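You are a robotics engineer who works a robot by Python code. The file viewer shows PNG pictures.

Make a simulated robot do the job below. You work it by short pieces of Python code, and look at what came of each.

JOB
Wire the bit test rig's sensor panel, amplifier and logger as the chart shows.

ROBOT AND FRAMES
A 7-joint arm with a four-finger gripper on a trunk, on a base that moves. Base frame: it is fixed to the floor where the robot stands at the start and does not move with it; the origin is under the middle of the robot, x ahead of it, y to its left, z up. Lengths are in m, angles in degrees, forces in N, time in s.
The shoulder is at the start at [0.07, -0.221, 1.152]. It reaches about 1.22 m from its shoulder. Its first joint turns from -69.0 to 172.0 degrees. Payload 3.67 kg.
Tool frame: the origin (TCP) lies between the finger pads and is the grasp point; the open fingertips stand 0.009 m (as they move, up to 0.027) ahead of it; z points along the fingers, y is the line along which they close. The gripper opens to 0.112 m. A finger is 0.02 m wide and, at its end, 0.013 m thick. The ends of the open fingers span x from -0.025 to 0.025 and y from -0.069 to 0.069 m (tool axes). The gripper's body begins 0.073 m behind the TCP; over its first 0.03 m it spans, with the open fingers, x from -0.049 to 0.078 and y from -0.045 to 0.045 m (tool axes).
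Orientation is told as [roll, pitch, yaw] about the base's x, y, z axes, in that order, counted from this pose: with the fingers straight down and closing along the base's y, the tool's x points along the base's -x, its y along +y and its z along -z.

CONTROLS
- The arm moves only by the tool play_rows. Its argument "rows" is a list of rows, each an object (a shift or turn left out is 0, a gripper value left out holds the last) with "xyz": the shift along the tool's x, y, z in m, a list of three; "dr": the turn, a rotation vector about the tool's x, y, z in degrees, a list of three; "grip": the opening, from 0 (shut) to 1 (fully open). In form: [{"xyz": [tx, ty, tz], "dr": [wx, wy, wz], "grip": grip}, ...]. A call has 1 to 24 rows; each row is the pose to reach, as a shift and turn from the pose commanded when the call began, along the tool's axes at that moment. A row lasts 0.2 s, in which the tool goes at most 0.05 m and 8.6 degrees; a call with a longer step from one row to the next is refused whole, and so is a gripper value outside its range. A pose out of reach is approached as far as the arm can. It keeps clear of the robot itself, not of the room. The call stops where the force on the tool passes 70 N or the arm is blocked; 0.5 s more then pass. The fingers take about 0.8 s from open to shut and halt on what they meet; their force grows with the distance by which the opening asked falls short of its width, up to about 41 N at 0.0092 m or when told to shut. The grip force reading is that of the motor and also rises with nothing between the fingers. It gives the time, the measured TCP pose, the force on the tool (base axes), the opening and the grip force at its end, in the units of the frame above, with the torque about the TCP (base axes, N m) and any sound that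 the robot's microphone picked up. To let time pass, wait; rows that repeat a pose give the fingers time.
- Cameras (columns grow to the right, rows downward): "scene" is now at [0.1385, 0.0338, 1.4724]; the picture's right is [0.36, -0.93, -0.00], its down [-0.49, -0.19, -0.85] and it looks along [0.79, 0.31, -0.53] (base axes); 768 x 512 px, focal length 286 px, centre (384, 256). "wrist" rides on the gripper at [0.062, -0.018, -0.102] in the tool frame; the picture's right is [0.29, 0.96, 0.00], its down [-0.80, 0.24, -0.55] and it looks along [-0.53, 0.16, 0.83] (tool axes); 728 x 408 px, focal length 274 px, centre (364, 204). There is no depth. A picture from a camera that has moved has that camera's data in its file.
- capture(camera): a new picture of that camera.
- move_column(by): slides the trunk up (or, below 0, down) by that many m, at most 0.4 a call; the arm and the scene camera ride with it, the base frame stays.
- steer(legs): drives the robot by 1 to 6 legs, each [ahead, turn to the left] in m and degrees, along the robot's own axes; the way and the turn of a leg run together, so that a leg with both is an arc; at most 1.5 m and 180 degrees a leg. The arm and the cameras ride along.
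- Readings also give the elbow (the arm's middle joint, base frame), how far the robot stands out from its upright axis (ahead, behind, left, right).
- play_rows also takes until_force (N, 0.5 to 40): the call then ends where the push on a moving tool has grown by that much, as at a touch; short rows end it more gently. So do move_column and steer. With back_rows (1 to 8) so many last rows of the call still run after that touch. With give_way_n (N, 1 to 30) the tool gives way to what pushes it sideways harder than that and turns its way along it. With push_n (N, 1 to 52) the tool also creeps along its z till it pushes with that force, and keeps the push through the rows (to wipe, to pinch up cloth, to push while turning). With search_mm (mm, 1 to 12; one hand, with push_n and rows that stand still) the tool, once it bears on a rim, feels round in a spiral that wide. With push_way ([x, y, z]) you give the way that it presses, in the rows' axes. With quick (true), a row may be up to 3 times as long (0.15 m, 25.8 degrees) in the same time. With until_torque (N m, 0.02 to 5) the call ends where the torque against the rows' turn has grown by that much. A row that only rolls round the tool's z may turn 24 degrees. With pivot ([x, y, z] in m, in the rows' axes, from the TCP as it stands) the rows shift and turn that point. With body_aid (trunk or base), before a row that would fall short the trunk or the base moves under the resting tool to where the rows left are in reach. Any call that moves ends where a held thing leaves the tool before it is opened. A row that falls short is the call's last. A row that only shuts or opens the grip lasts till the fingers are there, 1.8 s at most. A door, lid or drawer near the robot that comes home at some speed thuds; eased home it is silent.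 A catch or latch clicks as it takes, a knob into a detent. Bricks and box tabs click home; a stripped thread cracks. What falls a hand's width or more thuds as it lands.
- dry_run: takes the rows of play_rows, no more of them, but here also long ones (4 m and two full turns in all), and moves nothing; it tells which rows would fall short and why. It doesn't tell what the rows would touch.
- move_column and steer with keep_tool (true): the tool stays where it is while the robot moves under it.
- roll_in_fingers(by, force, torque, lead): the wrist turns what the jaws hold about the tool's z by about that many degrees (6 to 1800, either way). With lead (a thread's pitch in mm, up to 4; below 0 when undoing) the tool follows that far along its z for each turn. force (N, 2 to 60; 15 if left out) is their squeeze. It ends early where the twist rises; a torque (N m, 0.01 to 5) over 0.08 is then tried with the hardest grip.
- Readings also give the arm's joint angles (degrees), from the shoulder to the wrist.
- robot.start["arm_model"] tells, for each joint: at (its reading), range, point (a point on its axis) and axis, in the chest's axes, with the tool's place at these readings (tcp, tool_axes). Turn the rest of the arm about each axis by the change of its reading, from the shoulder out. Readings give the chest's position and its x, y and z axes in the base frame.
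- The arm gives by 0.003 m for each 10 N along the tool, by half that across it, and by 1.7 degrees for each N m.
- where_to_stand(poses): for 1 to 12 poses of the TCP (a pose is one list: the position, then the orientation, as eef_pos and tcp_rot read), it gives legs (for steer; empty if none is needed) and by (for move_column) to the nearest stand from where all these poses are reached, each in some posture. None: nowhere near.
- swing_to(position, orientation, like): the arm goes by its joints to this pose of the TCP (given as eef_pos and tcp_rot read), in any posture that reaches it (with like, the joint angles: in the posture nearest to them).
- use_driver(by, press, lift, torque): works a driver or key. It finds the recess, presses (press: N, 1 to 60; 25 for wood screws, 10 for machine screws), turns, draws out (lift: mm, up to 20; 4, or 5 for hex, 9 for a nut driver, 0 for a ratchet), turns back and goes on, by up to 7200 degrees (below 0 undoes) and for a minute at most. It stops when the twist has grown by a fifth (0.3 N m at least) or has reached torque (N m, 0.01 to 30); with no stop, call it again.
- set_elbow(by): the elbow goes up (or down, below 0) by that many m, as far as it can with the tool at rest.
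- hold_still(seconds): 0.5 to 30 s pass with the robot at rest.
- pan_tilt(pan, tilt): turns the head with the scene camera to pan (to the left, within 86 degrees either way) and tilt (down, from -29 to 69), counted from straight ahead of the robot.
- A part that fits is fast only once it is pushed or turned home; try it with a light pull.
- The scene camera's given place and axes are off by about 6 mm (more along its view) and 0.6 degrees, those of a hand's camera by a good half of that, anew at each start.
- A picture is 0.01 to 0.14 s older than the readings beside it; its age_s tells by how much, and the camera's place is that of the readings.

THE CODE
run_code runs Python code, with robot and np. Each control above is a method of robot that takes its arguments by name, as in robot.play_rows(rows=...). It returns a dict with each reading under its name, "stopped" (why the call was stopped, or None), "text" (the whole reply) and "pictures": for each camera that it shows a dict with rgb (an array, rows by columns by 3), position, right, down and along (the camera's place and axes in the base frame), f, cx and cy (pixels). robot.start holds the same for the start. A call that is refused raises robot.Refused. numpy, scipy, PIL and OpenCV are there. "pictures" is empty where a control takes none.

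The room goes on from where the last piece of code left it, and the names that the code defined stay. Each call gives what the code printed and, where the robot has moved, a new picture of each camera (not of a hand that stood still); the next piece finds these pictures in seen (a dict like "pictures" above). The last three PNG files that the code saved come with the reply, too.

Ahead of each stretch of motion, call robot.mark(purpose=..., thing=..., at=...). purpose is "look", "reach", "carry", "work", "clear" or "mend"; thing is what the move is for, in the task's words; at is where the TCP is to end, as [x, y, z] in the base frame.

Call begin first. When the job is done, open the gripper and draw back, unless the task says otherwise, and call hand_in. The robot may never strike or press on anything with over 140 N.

Request:
begin()

```text
The code runs in /workdir/runs/start0.
clock: 0.0
eef_pos: [0.4517, 0.2376, 1.1911]
tcp_rot: [-0.1, -0.1, -0.1]
ft_force: [0.0, -0.2, -0.1]
ft_torque: [-0.02, 0.04, -0.04]
opening: 0.1118
gripper_force: 0.0
joint angles: [125.1, 5.9, 89.3, 107.3, 124.4, 83.0, -81.1]
elbow: [0.497, -0.2414, 1.4506]
trunk travel left (down, up): [-0.6, 0.24]
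robot x, y, heading: [0.0022, 0.0, 0.0]
stands out: [0.584, 0.28, 0.317, 0.309]
chest position: [0.0003, 0.0004, 1.1524]
chest axes: [[1.0, 0.0, -0.0002], [0.0, 1.0, 0.0001], [0.0002, -0.0001, 1.0]]
head pan, tilt: [21.1, 31.9]
at 0 s; pictures: scene, wrist
```

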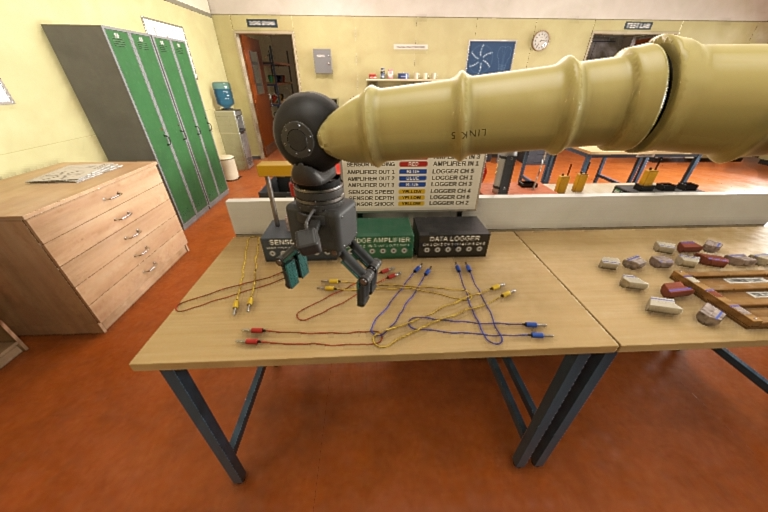

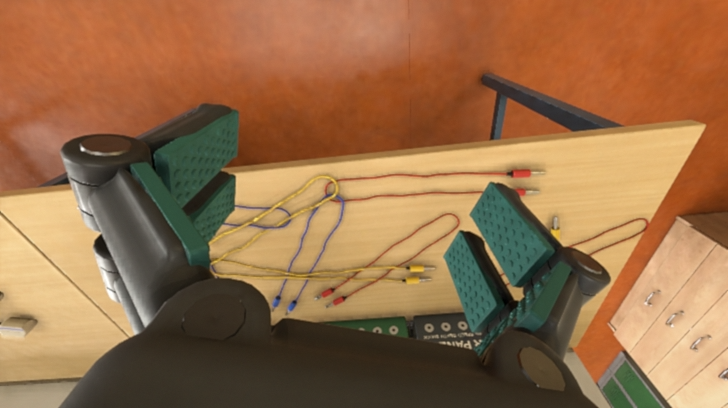

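```python
import pprint, cv2
from PIL import Image
s=robot.start
for k,v in s.items():
    if k!='pictures': print(k, v)
for k,p in s['pictures'].items():
    print(k,{a:b for a,b in p.items() if a!='rgb'}, p['rgb'].shape)
im=s['pictures']['scene']['rgb']
def crop(im,x0,y0,x1,y1,sc,name):
    c=cv2.resize(np.ascontiguousarray(im[y0:y1,x0:x1]),None,fx=sc,fy=sc,interpolation=cv2.INTER_CUBIC)
    Image.fromarray(c).save(name)
crop(im,240,140,520,280,5,'a.png')
crop(im,160,220,580,370,3.5,'b.png')
```

```text
stopped None
text clock: 0.0
eef_pos: [0.4517, 0.2376, 1.1911]
tcp_rot: [-0.1, -0.1, -0.1]
ft_force: [0.0, -0.2, -0.1]
ft_torque: [-0.02, 0.04, -0.04]
opening: 0.1118
gripper_force: 0.0
joint angles: [125.1, 5.9, 89.3, 107.3, 124.4, 83.0, -81.1]
elbow: [0.497, -0.2414, 1.4506]
trunk travel left (down, up): [-0.6, 0.24]
robot x, y, heading: [0.0022, 0.0, 0.0]
stands out: [0.584, 0.28, 0.317, 0.309]
chest position: [0.0003, 0.0004, 1.1524]
chest axes: [[1.0, 0.0, -0.0002], [0.0, 1.0, 0.0001], [0.0002, -0.0001, 1.0]]
head pan, tilt: [21.1, 31.9]
clock 0.0
eef_pos [0.4517, 0.2376, 1.1911]
tcp_rot [-0.1, -0.1, -0.1]
ft_force [0.0, -0.2, -0.1]
ft_torque [-0.02, 0.04, -0.04]
opening 0.1118
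gripper_force 0.0
joint angles [125.1, 5.9, 89.3, 107.3, 124.4, 83.0, -81.1]
elbow [0.497, -0.2414, 1.4506]
trunk travel left (down, up) [-0.6, 0.24]
robot x, y, heading [0.0022, 0.0, 0.0]
stands out [0.584, 0.28, 0.317, 0.309]
chest position [0.0003, 0.0004, 1.1524]
chest axes [[1.0, 0.0, -0.0002], [0.0, 1.0, 0.0001], [0.0002, -0.0001, 1.0]]
head pan, tilt [21.1, 31.9]
arm_model {'at': [125.1, 5.93, 89.32, 107.25, 124.4, 82.98, -81.07], 'range': [[-66.0, 170.0], [-23.0, 147.0], [-147.0, 147.0], [2.0, 144.0], [-164.0, 164.0], [-115.0, 115.0], [-172.0, 172.0]], 'point': [[0.0698, -0.136, 0.0001], [0.0698, -0.2213, 0.0001], [0.1967, -0.2374, 0.0894], [0.4963, -0.2386, 0.2994], [0.502, -0.0809, 0.3011], [0.4517, 0.2391, 0.2612], [0.4517, 0.2391, 0.2062]], 'axis': [[0.0, -1.0, 0.0001], [0.5751, -0.0001, -0.8181], [0.8137, -0.1032, 0.572], [-0.574, 0.012, 0.8187], [-0.1541, 0.9805, -0.1224], [-0.9879, -0.1553, -0.0003], [0.0003, -0.0001, -1.0]], 'slides': [False, False, False, False, False, False, False], 'tcp': [0.4518, 0.2391, 0.0397], 'tool_axes': [[-1.0, 0.0, -0.0003], [0.0, 1.0, -0.0001], [0.0003, -0.0001, -1.0]]}
scene {'position': array([0.1385, 0.0338, 1.4724]), 'right': array([ 3.597e-01, -9.331e-01, -2.000e-04]), 'down': array([-0.4936, -0.1901, -0.8486]), 'along': array([ 0.7918,  0.3053, -0.529 ]), 'f': 285.6, 'cx': 384.0, 'cy': 256.0, 'age_s': 0.026} (512, 768, 3)
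wrist {'position': array([0.3887, 0.2201, 1.2947]), 'right': array([-2.870e-01,  9.579e-01, -1.000e-04]), 'down': array([0.7981, 0.2393, 0.553 ]), 'along': array([ 0.5298,  0.1586, -0.8332]), 'f': 273.8, 'cx': 364.0, 'cy': 204.0, 'age_s': 0.02} (408, 728, 3)
at 0 s; pictures: a.png, b.png
```

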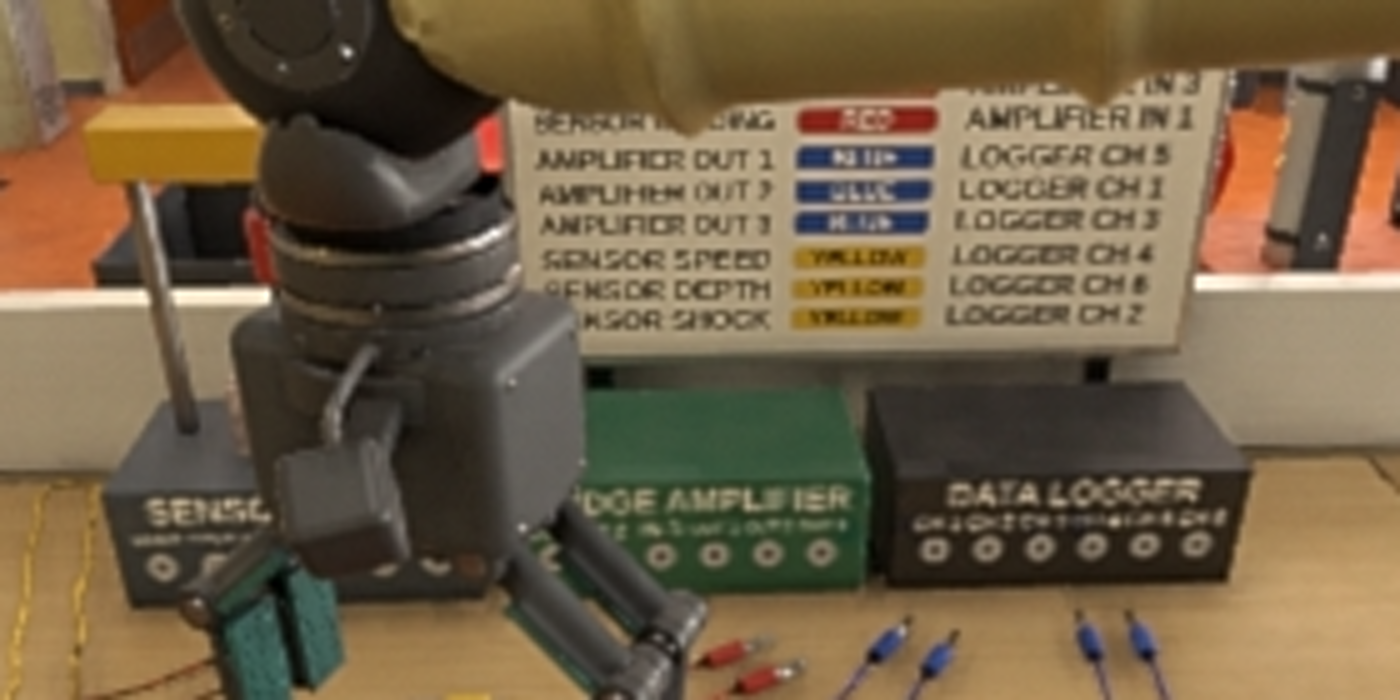

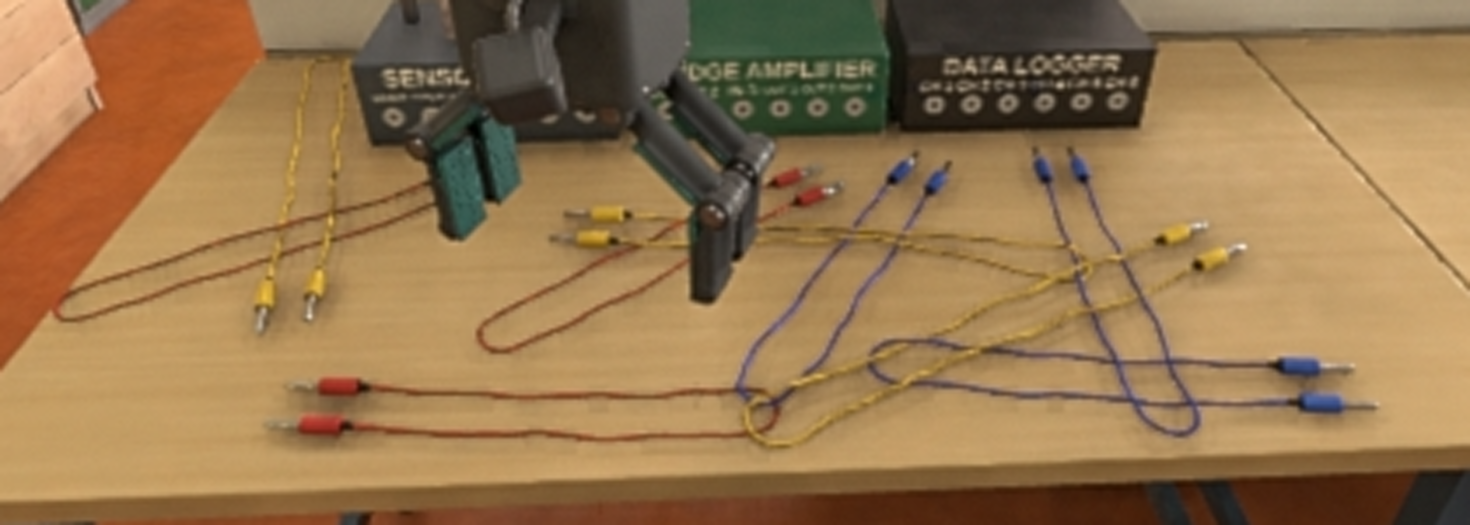

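```python
from scipy.spatial.transform import Rotation as Rot
np.set_printoptions(precision=4,suppress=True,linewidth=150)
def ray(p,u,v):
    d=p['along']+p['right']*(u-p['cx'])/p['f']+p['down']*(v-p['cy'])/p['f']
    return np.array(p['position']),d/np.linalg.norm(d)
def onz(p,u,v,z):
    o,d=ray(p,u,v); return o+d*(z-o[2])/d[2]
def proj(p,X):
    d=np.array(X)-p['position']; z=d@p['along']
    return np.stack([p['cx']+p['f']*(d@p['right'])/z,p['cy']+p['f']*(d@p['down'])/z],-1)
def tri(obs):
    A=np.zeros((3,3));b=np.zeros(3)
    for p,u,v in obs:
        o,d=ray(p,u,v);M=np.eye(3)-np.outer(d,d);A+=M;b+=M@o
    X=np.linalg.solve(A,b)
    return X,[np.round(proj(p,X)-[u,v],1) for p,u,v in obs]
S0=s['pictures']['scene'];W0=s['pictures']['wrist']
print(tri([(S0,130,364),(W0,704,123)]))
print(tri([(S0,252,341.5),(W0,521,173.5)]))
print(tri([(S0,257.5,330.3),(W0,520,192)]))
print(tri([(S0,334,281),(W0,417,281)]))
print(tri([(S0,418,268),(W0,292,306)]))
crop(W0['rgb'],200,150,680,360,3,'a.png')
crop(S0['rgb'],330,150,500,215,9,'b.png')
```

```text
(array([0.3583, 0.8501, 0.8115]), [array([1.8, 1.8]), array([4.6, 1.8])])
(array([0.5324, 0.5853, 0.8266]), [array([2.5, 1. ]), array([4.2, 0.8])])
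(array([0.5659, 0.5966, 0.8359]), [array([1.3, 0.6]), array([2.3, 0.6])])
(array([0.7816, 0.4545, 0.91  ]), [array([ 0.8, -0.6]), array([ 1.1, -1.1])])
(array([0.9405, 0.2176, 0.9136]), [array([-0.1,  0.6]), array([-0.2,  0.9])])
at 0 s; pictures: a.png, b.png
```

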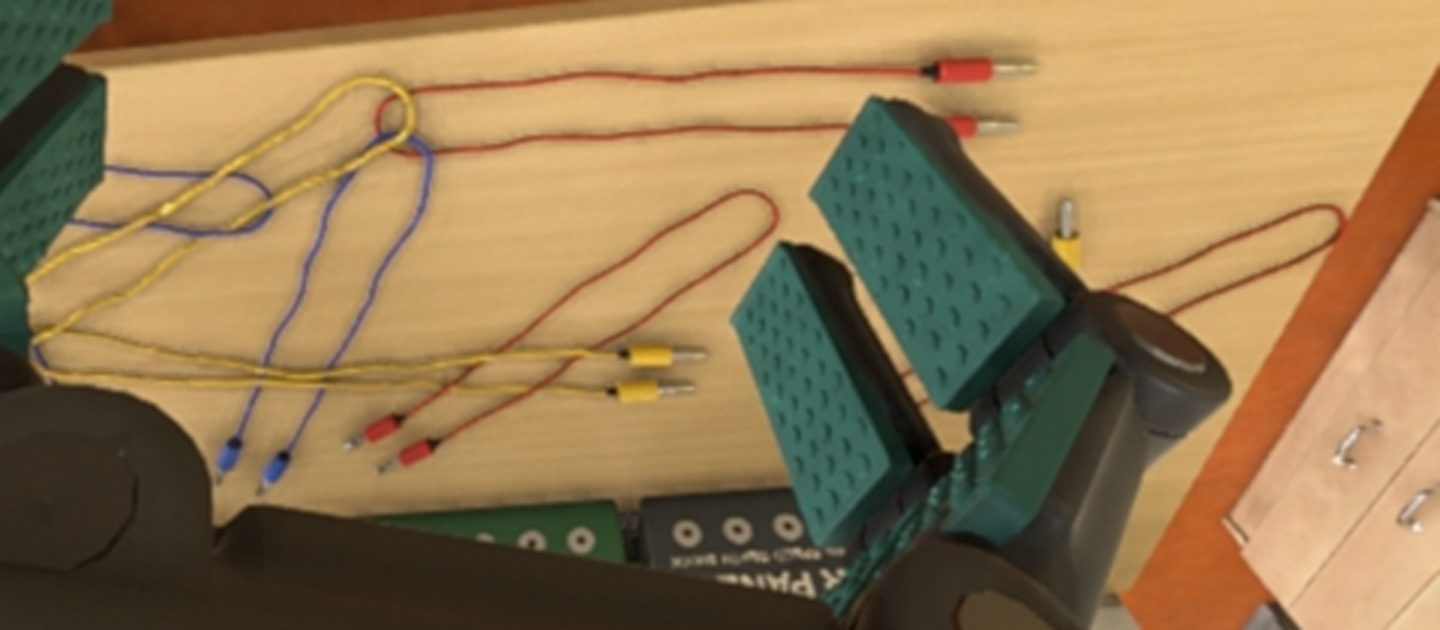

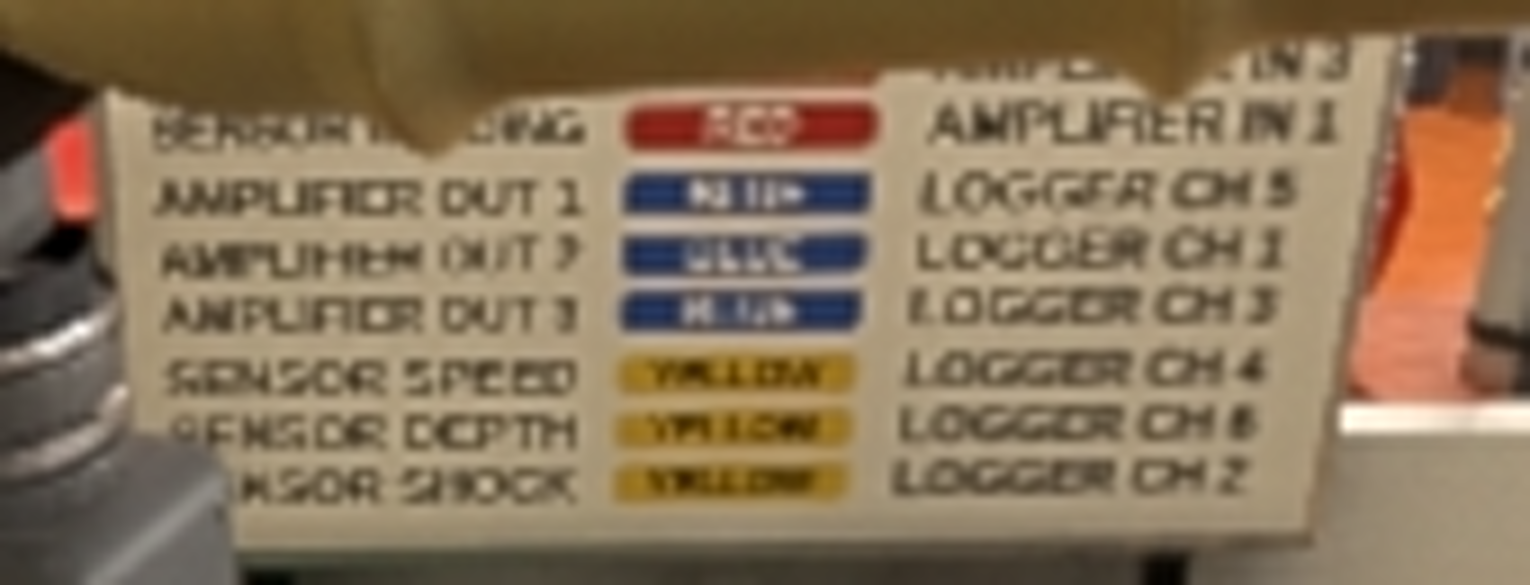

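```python
for u,v in [(238,483),(521,467),(539,466)]:
    print(onz(S0,u,v,0))
def topview(p,z,x0,x1,y0,y1,res=0.001):
    xs=np.arange(x1,x0,-res);ys=np.arange(y1,y0,-res)
    X,Y=np.meshgrid(xs,ys,indexing='ij')
    P=np.stack([X,Y,np.full_like(X,z)],-1)
    uv=proj(p,P).astype(np.float32)
    return cv2.remap(np.ascontiguousarray(p['rgb']),uv[...,0]-0.5,uv[...,1]-0.5,cv2.INTER_CUBIC)
for z in (0.8,0.83,0.86):
    print(z,[onz(S0,u,v,z) for u,v in [(130,364),(618,345),(236,236),(515,231)]])
    print(z,[onz(W0,u,v,z) for u,v in [(704,123),(0,197),(300,161)]])
a=topview(S0,0.83,0.2,1.4,-0.4,1.1,0.0012);b=topview(W0,0.83,0.2,1.4,-0.4,1.1,0.0012)
Image.fromarray(a).save('a.png');Image.fromarray(b).save('b.png')
```

```text
[0.4023 0.8061 0.    ]
[ 0.9023 -0.3263  0.    ]
[ 0.9354 -0.4015  0.    ]
0.8 [array([0.3642, 0.8752, 0.8   ]), array([ 0.9287, -0.4055,  0.8   ]), array([1.0551, 1.1827, 0.8   ]), array([ 1.6169, -0.123 ,  0.8   ])]
0.8 [array([0.3576, 0.8539, 0.8   ]), array([ 0.9089, -0.4345,  0.8   ]), array([0.6423, 0.1648, 0.8   ])]
0.83 [array([0.3541, 0.8376, 0.83  ]), array([ 0.8935, -0.3859,  0.83  ]), array([1.0142, 1.1314, 0.83  ]), array([ 1.551, -0.116,  0.83 ])]
0.83 [array([0.3595, 0.8155, 0.83  ]), array([ 0.8774, -0.3948,  0.83  ]), array([0.6269, 0.1681, 0.83  ])]
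0.86 [array([0.3441, 0.8001, 0.86  ]), array([ 0.8582, -0.3663,  0.86  ]), array([0.9733, 1.0802, 0.86  ]), array([ 1.485, -0.109,  0.86 ])]
0.86 [array([0.3614, 0.7771, 0.86  ]), array([ 0.8458, -0.3551,  0.86  ]), array([0.6115, 0.1715, 0.86  ])]
at 0 s; pictures: a.png, b.png
```

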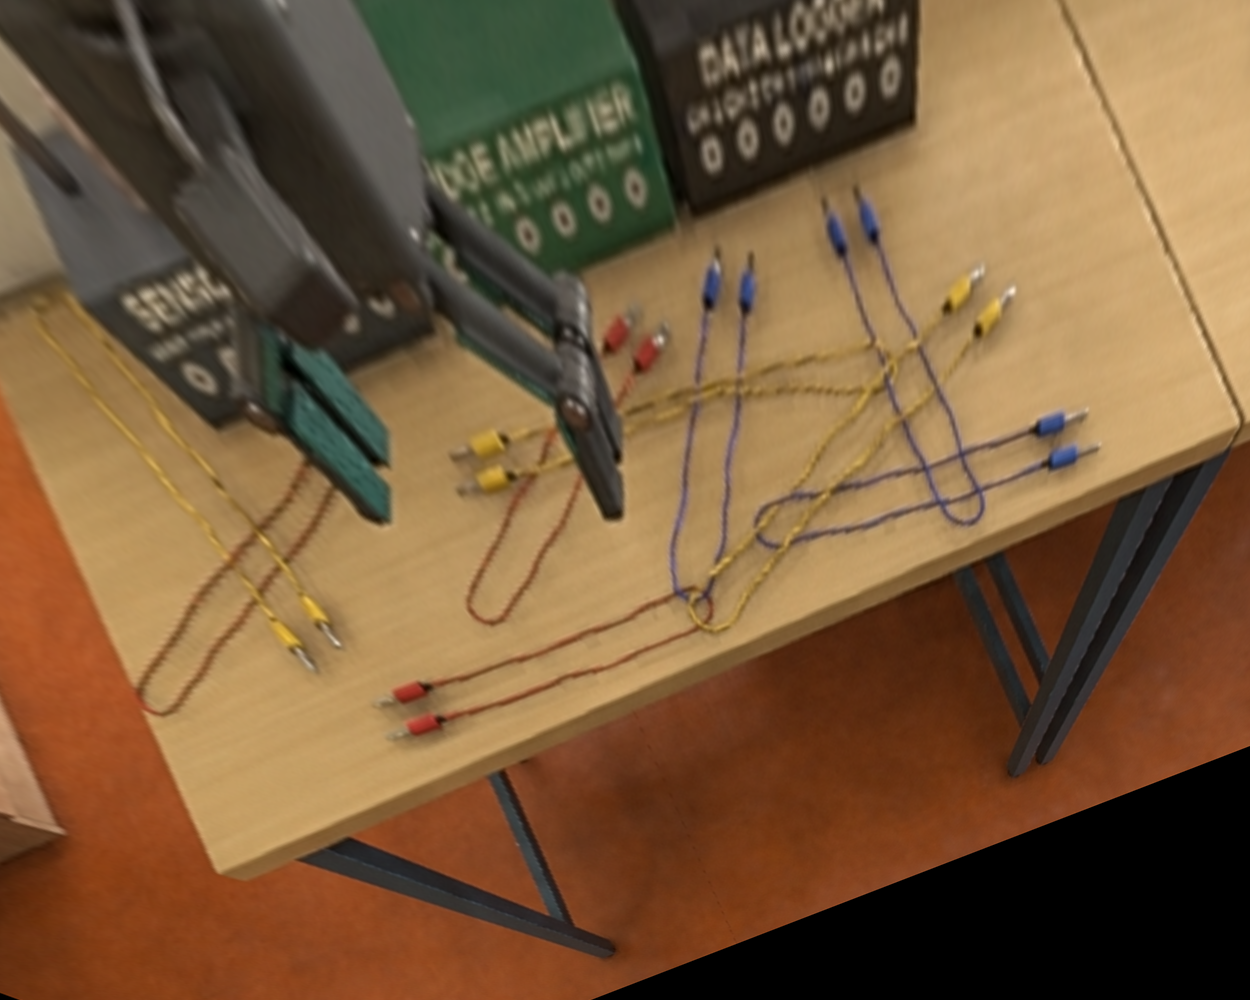

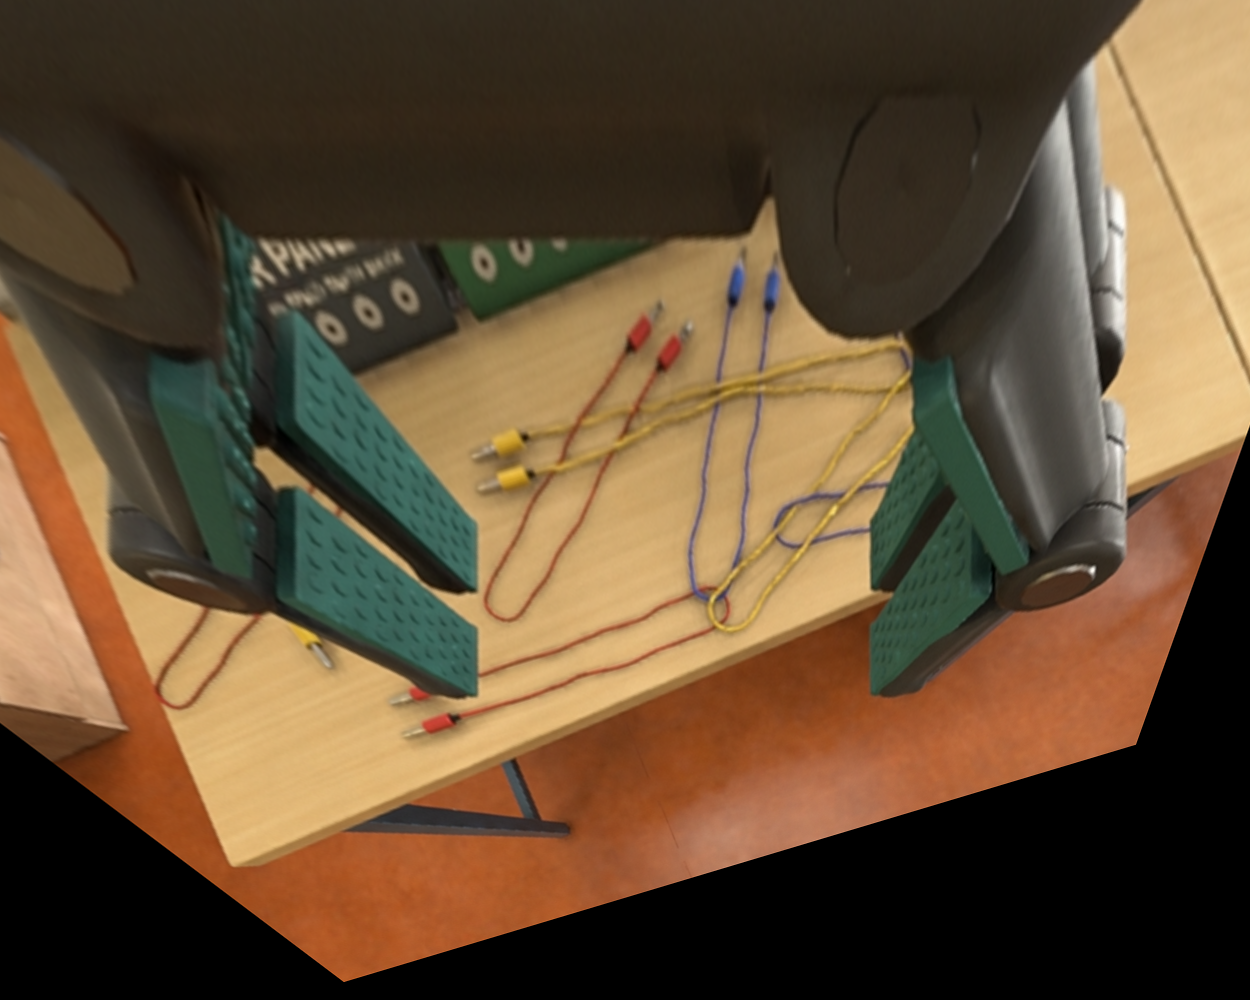

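```python
AM=s['arm_model']
q0=np.array(AM['at']);QP=np.array(AM['point']);QA=np.array(AM['axis']);QA/=np.linalg.norm(QA,axis=1)[:,None]
QR=np.array(AM['range']);T0p=np.array(AM['tcp']);T0R=np.array(AM['tool_axes']).T
def fk(q,full=False):
    R=np.eye(3);t=np.zeros(3);pts=[];axs=[]
    for i in range(7):
        p=R@QP[i]+t;a=R@QA[i];pts.append(p);axs.append(a)
        Ri=Rot.from_rotvec(a*np.radians(q[i]-q0[i])).as_matrix()
        R=Ri@R;t=Ri@(t-p)+p
    if full: return R@T0p+t,R@T0R,np.array(pts),np.array(axs)
    return R@T0p+t,R@T0R
RD=np.diag([-1.,1,-1])
def rpy2R(r): return Rot.from_euler('xyz',r,degrees=True).as_matrix()@RD
def R2rpy(R): return Rot.from_matrix(R@RD.T).as_euler('xyz',degrees=True)
def ik(p,R,qi,it=60,qref=None):
    q=np.array(qi,float)
    for k in range(it):
        pp,RR,pts,axs=fk(q,True)
        e=np.r_[p-pp,0.3*Rot.from_matrix(R@RR.T).as_rotvec()]
        J=np.vstack([np.cross(axs,pp-pts).T,0.3*axs.T])
        Jp=J.T@np.linalg.inv(J@J.T+1e-5*np.eye(6))
        dq=Jp@e
        if qref is not None and k<it-10: dq+=(np.eye(7)-Jp@J)@(0.2*np.radians(qref-q)*np.array([1,1,1,1,1,1,0]))
        m=np.abs(dq).max()
        if m>0.3: dq*=0.3/m
        q=np.clip(q+np.degrees(dq),QR[:,0],QR[:,1])
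    pp,RR=fk(q)
    return q,np.linalg.norm(p-pp),np.degrees(Rot.from_matrix(R@RR.T).magnitude())
ZT=0.82
TY=23.8
def Rz(d): return Rot.from_euler('z',d,degrees=True).as_matrix()
def tab(P): return Rz(-TY)@np.array(P)
def untab(P): return Rz(TY)@np.array(P)
pl={'R1a':((257.5,330.3),(243,330)),'R1b':((252,341.5),(236,341.5)),'Y1a':((236,304),(234.5,314)),'Y1b':((250,301),(248.5,311)),
'Y2a':((334,281),(322,281)),'Y2b':((330,288),(318,288)),'R3a':((385,271),(394,268)),'R3b':((392,275),(400,272.5)),
'B1a':((418,268),(422,263.5)),'B1b':((428,271),(431,266)),'B2a':((458,268),(456,262)),'B2b':((468,267),(466,262)),'Y3a':((496,287),(505,284)),'Y3b':((507,294),(516,290)),'B3a':((531,325),(546,325)),'B3b':((538,335),(553,336))}
G={}
for k,(c,t) in pl.items():
    C=onz(S0,*c,ZT+0.009);Tt=onz(S0,*t,ZT+0.009);d=Tt-C
    G[k]=(C,np.degrees(np.arctan2(d[1],d[0])))
    print(k,tab(C),round(G[k][1]-TY),round(np.linalg.norm(d),3))
for n,uv in dict(SL=(272.5,253.5),AR=(404,250.5),LL=(427,250),LR=(479,249)).items():
    C=onz(S0,*uv,ZT+0.035);print(n,tab(C));G[n]=(C-untab([0.03,0,0]),TY)
def test(hd,d,dz=0,qref=np.array([50,40,20,90,0,60,0.])):
    c=np.array([d*np.cos(np.radians(hd)),d*np.sin(np.radians(hd)),1.1524+dz])
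    for k,(C,y) in G.items():
        p=Rz(-hd)@(C+[0,0,0.015]-c);R=Rz(y-hd)@RD
        best=None
        for q7 in (-120,0,120):
            qi=q0.copy();qi[6]=q7
            r=ik(p,R,qi,qref=qref)
            if best is None or r[1]+r[2]/100<best[1]+best[2]/100-1e-4:best=r
        print(k,np.round(best[0]),round(best[1],3),round(best[2],1),'elbow',fk(best[0],True)[2][3]+[0,0,c[2]])
test(35,0.33,qref=np.array([90,30,70,90,90,70,0.]))
```

```text
R1a [0.7679 0.3259 0.829 ] 86 0.044
R1b [0.725  0.3276 0.829 ] 87 0.046
Y1a [0.891  0.4366 0.829 ] -164 0.051
Y1b [0.9042 0.395  0.829 ] -166 0.051
Y2a [1.004 0.121 0.829] 87 0.045
Y2b [0.9625 0.1312 0.829 ] 87 0.043
R3a [ 1.0599 -0.0725  0.829 ] -63 0.042
R3b [ 1.0318 -0.098   0.829 ] -65 0.036
B1a [ 1.0745 -0.205   0.829 ] -34 0.038
B1b [ 1.0519 -0.2412  0.829 ] -28 0.039
B2a [ 1.0669 -0.3644  0.829 ] -5 0.044
B2b [ 1.072  -0.4064  0.829 ] -4 0.037
Y3a [ 0.9397 -0.4695  0.829 ] -68 0.043
Y3b [ 0.899 -0.493  0.829] -64 0.046
B3a [ 0.75   -0.5054  0.829 ] -93 0.046
B3b [ 0.7097 -0.5066  0.829 ] -98 0.042
SL [1.1713 0.3889 0.855 ]
AR [ 1.1694 -0.1582  0.855 ]
LL [ 1.1689 -0.2558  0.855 ]
LR [ 1.1666 -0.4781  0.855 ]
R1a [  95.   11.   75.  118.   88.   75. -148.] 0.0 0.0 elbow [ 0.5859 -0.2832  1.1918]
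R1b [  95.    8.   75.  121.   87.   75. -144.] 0.0 0.0 elbow [ 0.5881 -0.2615  1.191 ]
Y1a [94.  3. 76. 93. 93. 76. 85.] 0.0 0.0 elbow [ 0.5904 -0.2111  1.1785]
Y1b [94.  7. 76. 97. 93. 76. 86.] 0.0 0.0 elbow [ 0.5893 -0.2529  1.1825]
Y2a [ 97.  37.  71. 110.  90.  74. 172.] 0.0 4.4 elbow [ 0.5045 -0.5059  1.1954]
Y2b [  98.   36.   71.  115.   89.   74. -172.] 0.0 6.2 elbow [ 0.5071 -0.5013  1.1988]
R3a [ 98.  55.  69. 110.  90.  75. -52.] 0.0 0.0 elbow [ 0.3917 -0.63    1.1864]
R3b [ 99.  60.  69. 114.  88.  76. -50.] 0.0 0.0 elbow [ 0.3613 -0.6524  1.1833]
B1a [ 98.  67.  70. 108.  89.  77. -94.] 0.0 0.0 elbow [ 0.3052 -0.6859  1.1742]
B1b [  98.   72.   70.  110.   88.   78. -102.] 0.0 0.0 elbow [ 0.2654 -0.7043  1.1681]
B2a [  97.   79.   72.  104.   89.   79. -140.] 0.0 0.0 elbow [ 0.2016 -0.7257  1.1579]
B2b [  97.   81.   72.  101.   89.   79. -145.] 0.0 0.0 elbow [ 0.186  -0.7295  1.1556]
Y3a [ 93.  98.  77. 114.  86.  81. -84.] 0.0 0.0 elbow [ 0.0359 -0.7414  1.1431]
Y3b [ 91. 103.  79. 116.  85.  81. -91.] 0.0 0.0 elbow [-0.0123 -0.7361  1.1444]
B3a [ 84. 120.  81. 130.  84.  78. -66.] 0.0 0.0 elbow [-0.1599 -0.689   1.1699]
B3b [ 82. 125.  82. 133.  83.  76. -62.] 0.0 0.0 elbow [-0.1979 -0.6676  1.1824]
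SL [  93.    5.   77.   65.   98.   80. -110.] 0.0 0.0 elbow [ 0.5907 -0.2274  1.1719]
AR [  99.   58.   71.   99.   93.   78. -130.] 0.0 0.0 elbow [ 0.3702 -0.6457  1.1896]
LL [  99.   66.   71.   97.   93.   79. -138.] 0.0 0.0 elbow [ 0.3134 -0.6813  1.181 ]
LR [  99.   77.   73.   86.   93.   81. -161.] 0.0 0.0 elbow [ 0.2172 -0.7212  1.1638]
at 0 s; pictures: none, as the robot has not moved
```

```python
def test(hd,d,dz=0,qref=np.array([70,40,50,100,-100,-70,0.])):
    c=np.array([d*np.cos(np.radians(hd)),d*np.sin(np.radians(hd)),1.1524+dz])
    out={}
    for k,(C,y) in G.items():
        if k.endswith('b'):continue
        p=Rz(-hd)@(C+[0,0,0.015]-c);R=Rz(y-hd)@RD
        best=None
        for q7 in (0,-120,120):
            qi=qref.copy();qi[6]=q7
            r=ik(p,R,qi,qref=qref)
            if best is None or r[1]+r[2]/100<best[1]+best[2]/100-1e-4:best=r
        print(k,np.round(best[0]),round(best[1],3),round(best[2],1),'elbow',fk(best[0],True)[2][3]+[0,0,c[2]]);out[k]=best[0]
    return out
o=test(33,0.30,qref=np.array([100,30,75,100,-90,-70,0.]))
print()
o2=test(33,0.30,qref=np.array([125,6,89,107,-56,-83,0.]))
def swingdev(qa,qb):
    pa=fk(qa)[0];pb=fk(qb)[0];m=0;P=[]
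    for t in np.linspace(0,1,21):
        p=fk(qa+(qb-qa)*t)[0];u=np.clip((p-pa)@(pb-pa)/((pb-pa)@(pb-pa)),0,1);m=max(m,np.linalg.norm(p-pa-u*(pb-pa)));P.append(p)
    return m,np.array(P)
for k in ('B2a','B1a','R3a'):
    print(k,swingdev(q0,o[k])[0],swingdev(q0,o2[k])[0])
print(robot.where_to_stand(poses=[list(C+[0,0,0.015])+[0,0,y] for k,(C,y) in G.items() if not k.endswith('b')][:12])['text'])
```

```text
R1a [ 97.   8.  74. 113. -90. -74.  28.] 0.0 0.0 elbow [ 0.5876 -0.2563  1.2015]
Y1a [  94.   -1.   76.   87.  -85.  -76. -100.] 0.0 0.0 elbow [ 0.5884 -0.1751  1.1794]
Y2a [ 97.  32.  71. 104. -88. -74.  -7.] 0.0 0.0 elbow [ 0.5278 -0.466   1.1987]
R3a [ 99.  49.  69. 104. -88. -74. 126.] 0.0 0.0 elbow [ 0.4328 -0.5931  1.1941]
B1a [ 99.  60.  68. 103. -89. -75.  85.] 0.0 0.0 elbow [ 0.3563 -0.6556  1.1854]
B2a [ 99.  72.  69.  99. -89. -77.  40.] 0.0 0.0 elbow [ 0.2594 -0.7066  1.1705]
Y3a [ 97.  91.  73. 111. -94. -81.  98.] 0.0 0.0 elbow [ 0.0955 -0.7419  1.1449]
B3a [ 90. 114.  79. 129. -97. -81. 118.] 0.0 0.0 elbow [-0.1057 -0.7122  1.146 ]
SL [ 92.  -2.  78.  54. -81. -81.  64.] 0.0 0.0 elbow [ 0.5883 -0.1681  1.1611]
AR [ 99.  52.  70.  93. -85. -77.  49.] 0.0 0.0 elbow [ 0.4155 -0.6091  1.1962]
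LL [100.  59.  69.  92. -85. -78.  41.] 0.0 0.0 elbow [ 0.3643 -0.6498  1.1903]
LR [100.  71.  70.  82. -85. -80.  19.] 0.0 0.0 elbow [ 0.2737 -0.7006  1.1745]

R1a [104.   5.  67. 113. -84. -65.  27.] 0.0 0.0 elbow [ 0.578  -0.2323  1.2683]
Y1a [ 102.   -4.   67.   87.  -76.  -67. -101.] 0.0 0.0 elbow [ 0.5784 -0.1527  1.2441]
Y2a [104.  29.  62. 104. -83. -67.  -7.] 0.0 0.0 elbow [ 0.5295 -0.447   1.2502]
R3a [105.  47.  59. 104. -84. -69. 125.] 0.0 0.0 elbow [ 0.4386 -0.5803  1.2354]
B1a [106.  58.  59. 103. -85. -71.  84.] 0.0 0.0 elbow [ 0.3624 -0.6478  1.218 ]
B2a [106.  71.  60.  99. -87. -75.  40.] 0.0 0.0 elbow [ 0.2635 -0.7039  1.1899]
Y3a [103.  91.  67. 111. -94. -81.  98.] 0.0 0.0 elbow [ 0.0953 -0.7419  1.144 ]
B3a [ 96. 114.  75. 129. -98. -84. 117.] 0.0 0.0 elbow [-0.1092 -0.7101  1.125 ]
SL [ 97.  -4.  67.  54. -70. -75.  63.] 0.0 0.0 elbow [ 0.5847 -0.1555  1.2003]
AR [106.  50.  60.  93. -80. -72.  48.] 0.0 0.0 elbow [ 0.4205 -0.5982  1.2346]
LL [107.  57.  59.  92. -81. -73.  40.] 0.0 0.0 elbow [ 0.3694 -0.642   1.2232]
LR [107.  70.  60.  82. -82. -77.  19.] 0.0 0.0 elbow [ 0.2776 -0.6975  1.1954]
B2a 0.38601966049316383 0.38714088526574214
B1a 0.3341266959104706 0.334602241623264
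R3a 0.29888336767206236 0.29855142778851385
legs: [[0.0, 45.0], [0.5303, 0.0], [0.0, -45.0]]
by: 0.0
at 0 s; pictures: scene, wrist
```

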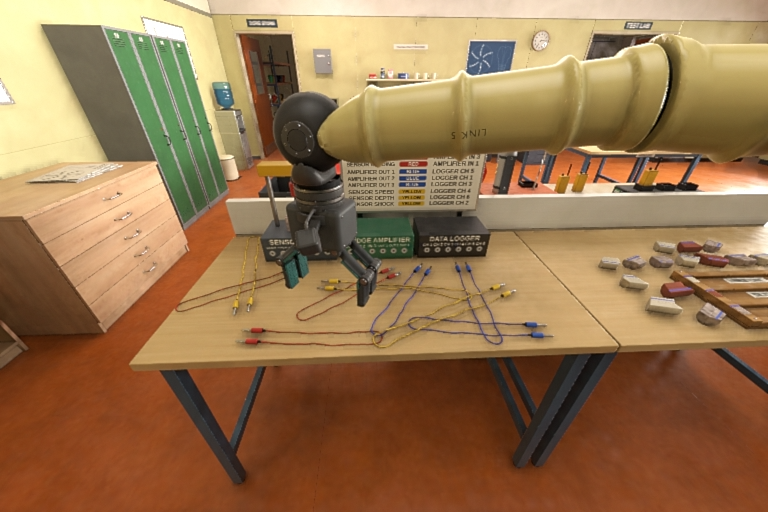

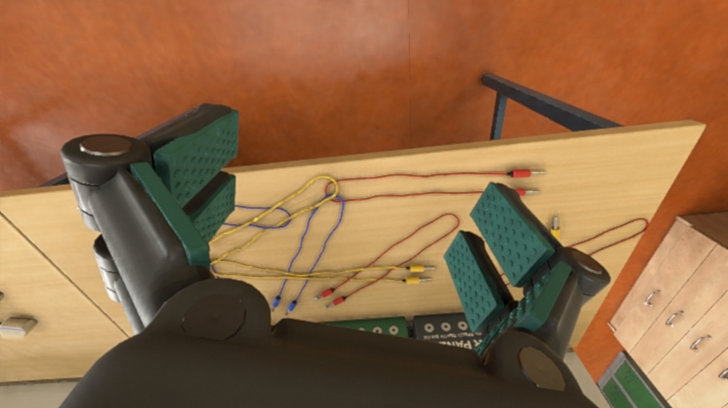

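```python
LOG=[('start',s['pictures'],s)]
def show(r,keys=('clock','eef_pos','tcp_rot','ft_force','ft_torque','opening','gripper_force','joint angles','stopped')):
    print({k:r.get(k) for k in keys})
robot.mark(purpose='reach',thing='bench with the leads',at=[0.52,0.64,1.19])
r=robot.steer(legs=[[0.08,36],[0.27,0]])
print(r['text'])
robot.mark(purpose='look',thing='chart, leads and sockets',at=r['eef_pos'])
r=robot.pan_tilt(pan=-14,tilt=40)
print(r['text']);print(r['pictures'].keys())
```

```text
clock: 3.7
eef_pos: [0.5201, 0.6425, 1.1918]
tcp_rot: [0.0, -0.1, 36.0]
ft_force: [0.5, 0.1, 0.7]
ft_torque: [0.06, -0.05, -0.02]
opening: 0.1118
gripper_force: 0.1
joint angles: [125.1, 5.9, 89.3, 107.2, 124.4, 83.0, -81.1]
elbow: [0.8392, 0.2822, 1.4504]
trunk travel left (down, up): [-0.6, 0.24]
robot x, y, heading: [0.2934, 0.1895, 35.7]
stands out: [0.583, 0.28, 0.317, 0.309]
chest position: [0.2932, 0.1847, 1.152]
chest axes: [[0.81, 0.5864, 0.001], [-0.5864, 0.81, 0.0001], [-0.0008, -0.0007, 1.0]]
head pan, tilt: [21.1, 31.9]
clock: 5.1
eef_pos: [0.5201, 0.6437, 1.1915]
tcp_rot: [0.0, -0.1, 36.0]
ft_force: [0.6, -0.1, 0.7]
ft_torque: [-0.03, 0.01, 0.03]
opening: 0.1118
gripper_force: 0.1
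joint angles: [125.1, 5.9, 89.3, 107.2, 124.4, 83.0, -81.1]
elbow: [0.8365, 0.2848, 1.4522]
trunk travel left (down, up): [-0.6, 0.24]
robot x, y, heading: [0.2955, 0.1821, 35.9]
stands out: [0.585, 0.28, 0.317, 0.309]
chest position: [0.2936, 0.185, 1.1519]
chest axes: [[0.8099, 0.5865, -0.0002], [-0.5865, 0.8099, 0.0001], [0.0002, 0.0, 1.0]]
head pan, tilt: [-14.0, 40.1]
dict_keys([])
at 5 s; pictures: scene, wrist
```

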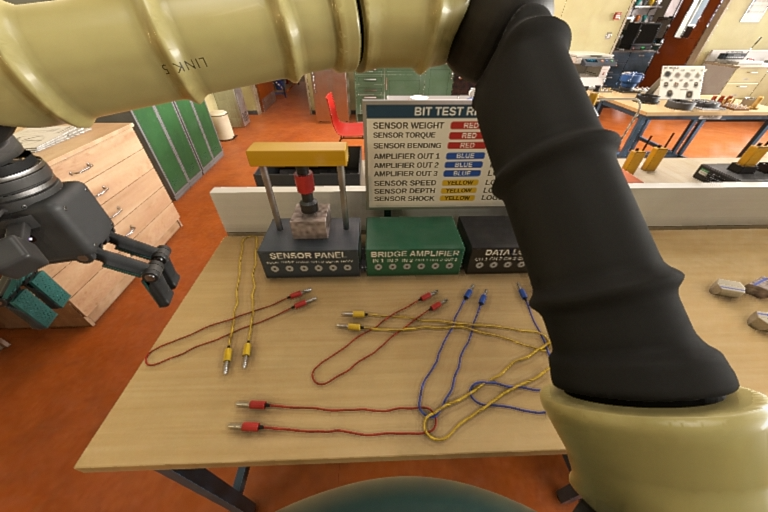

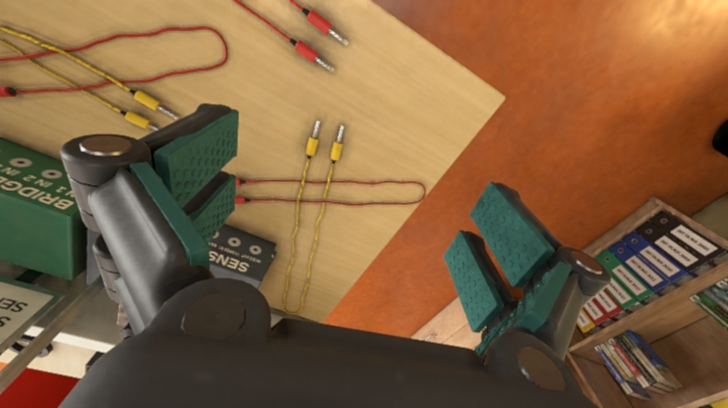

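```python
S1=seen['scene'];W1=seen['wrist'];LOG.append(('stand',dict(seen),r))
print({a:b for a,b in S1.items() if a!='rgb'})
crop(S1['rgb'],240,90,540,290,5,'a.png')
crop(S1['rgb'],200,270,560,450,4,'b.png')
crop(W1['rgb'],200,0,520,330,4,'c.png')
```

```text
{'position': array([0.4177, 0.2474, 1.4594]), 'right': array([ 0.3734, -0.9277, -0.0001]), 'down': array([-0.5972, -0.2403, -0.7652]), 'along': array([ 0.7099,  0.2858, -0.6438]), 'f': 285.6, 'cx': 384.0, 'cy': 256.0, 'age_s': 0.044}
at 5 s; pictures: a.png, b.png, c.png
```

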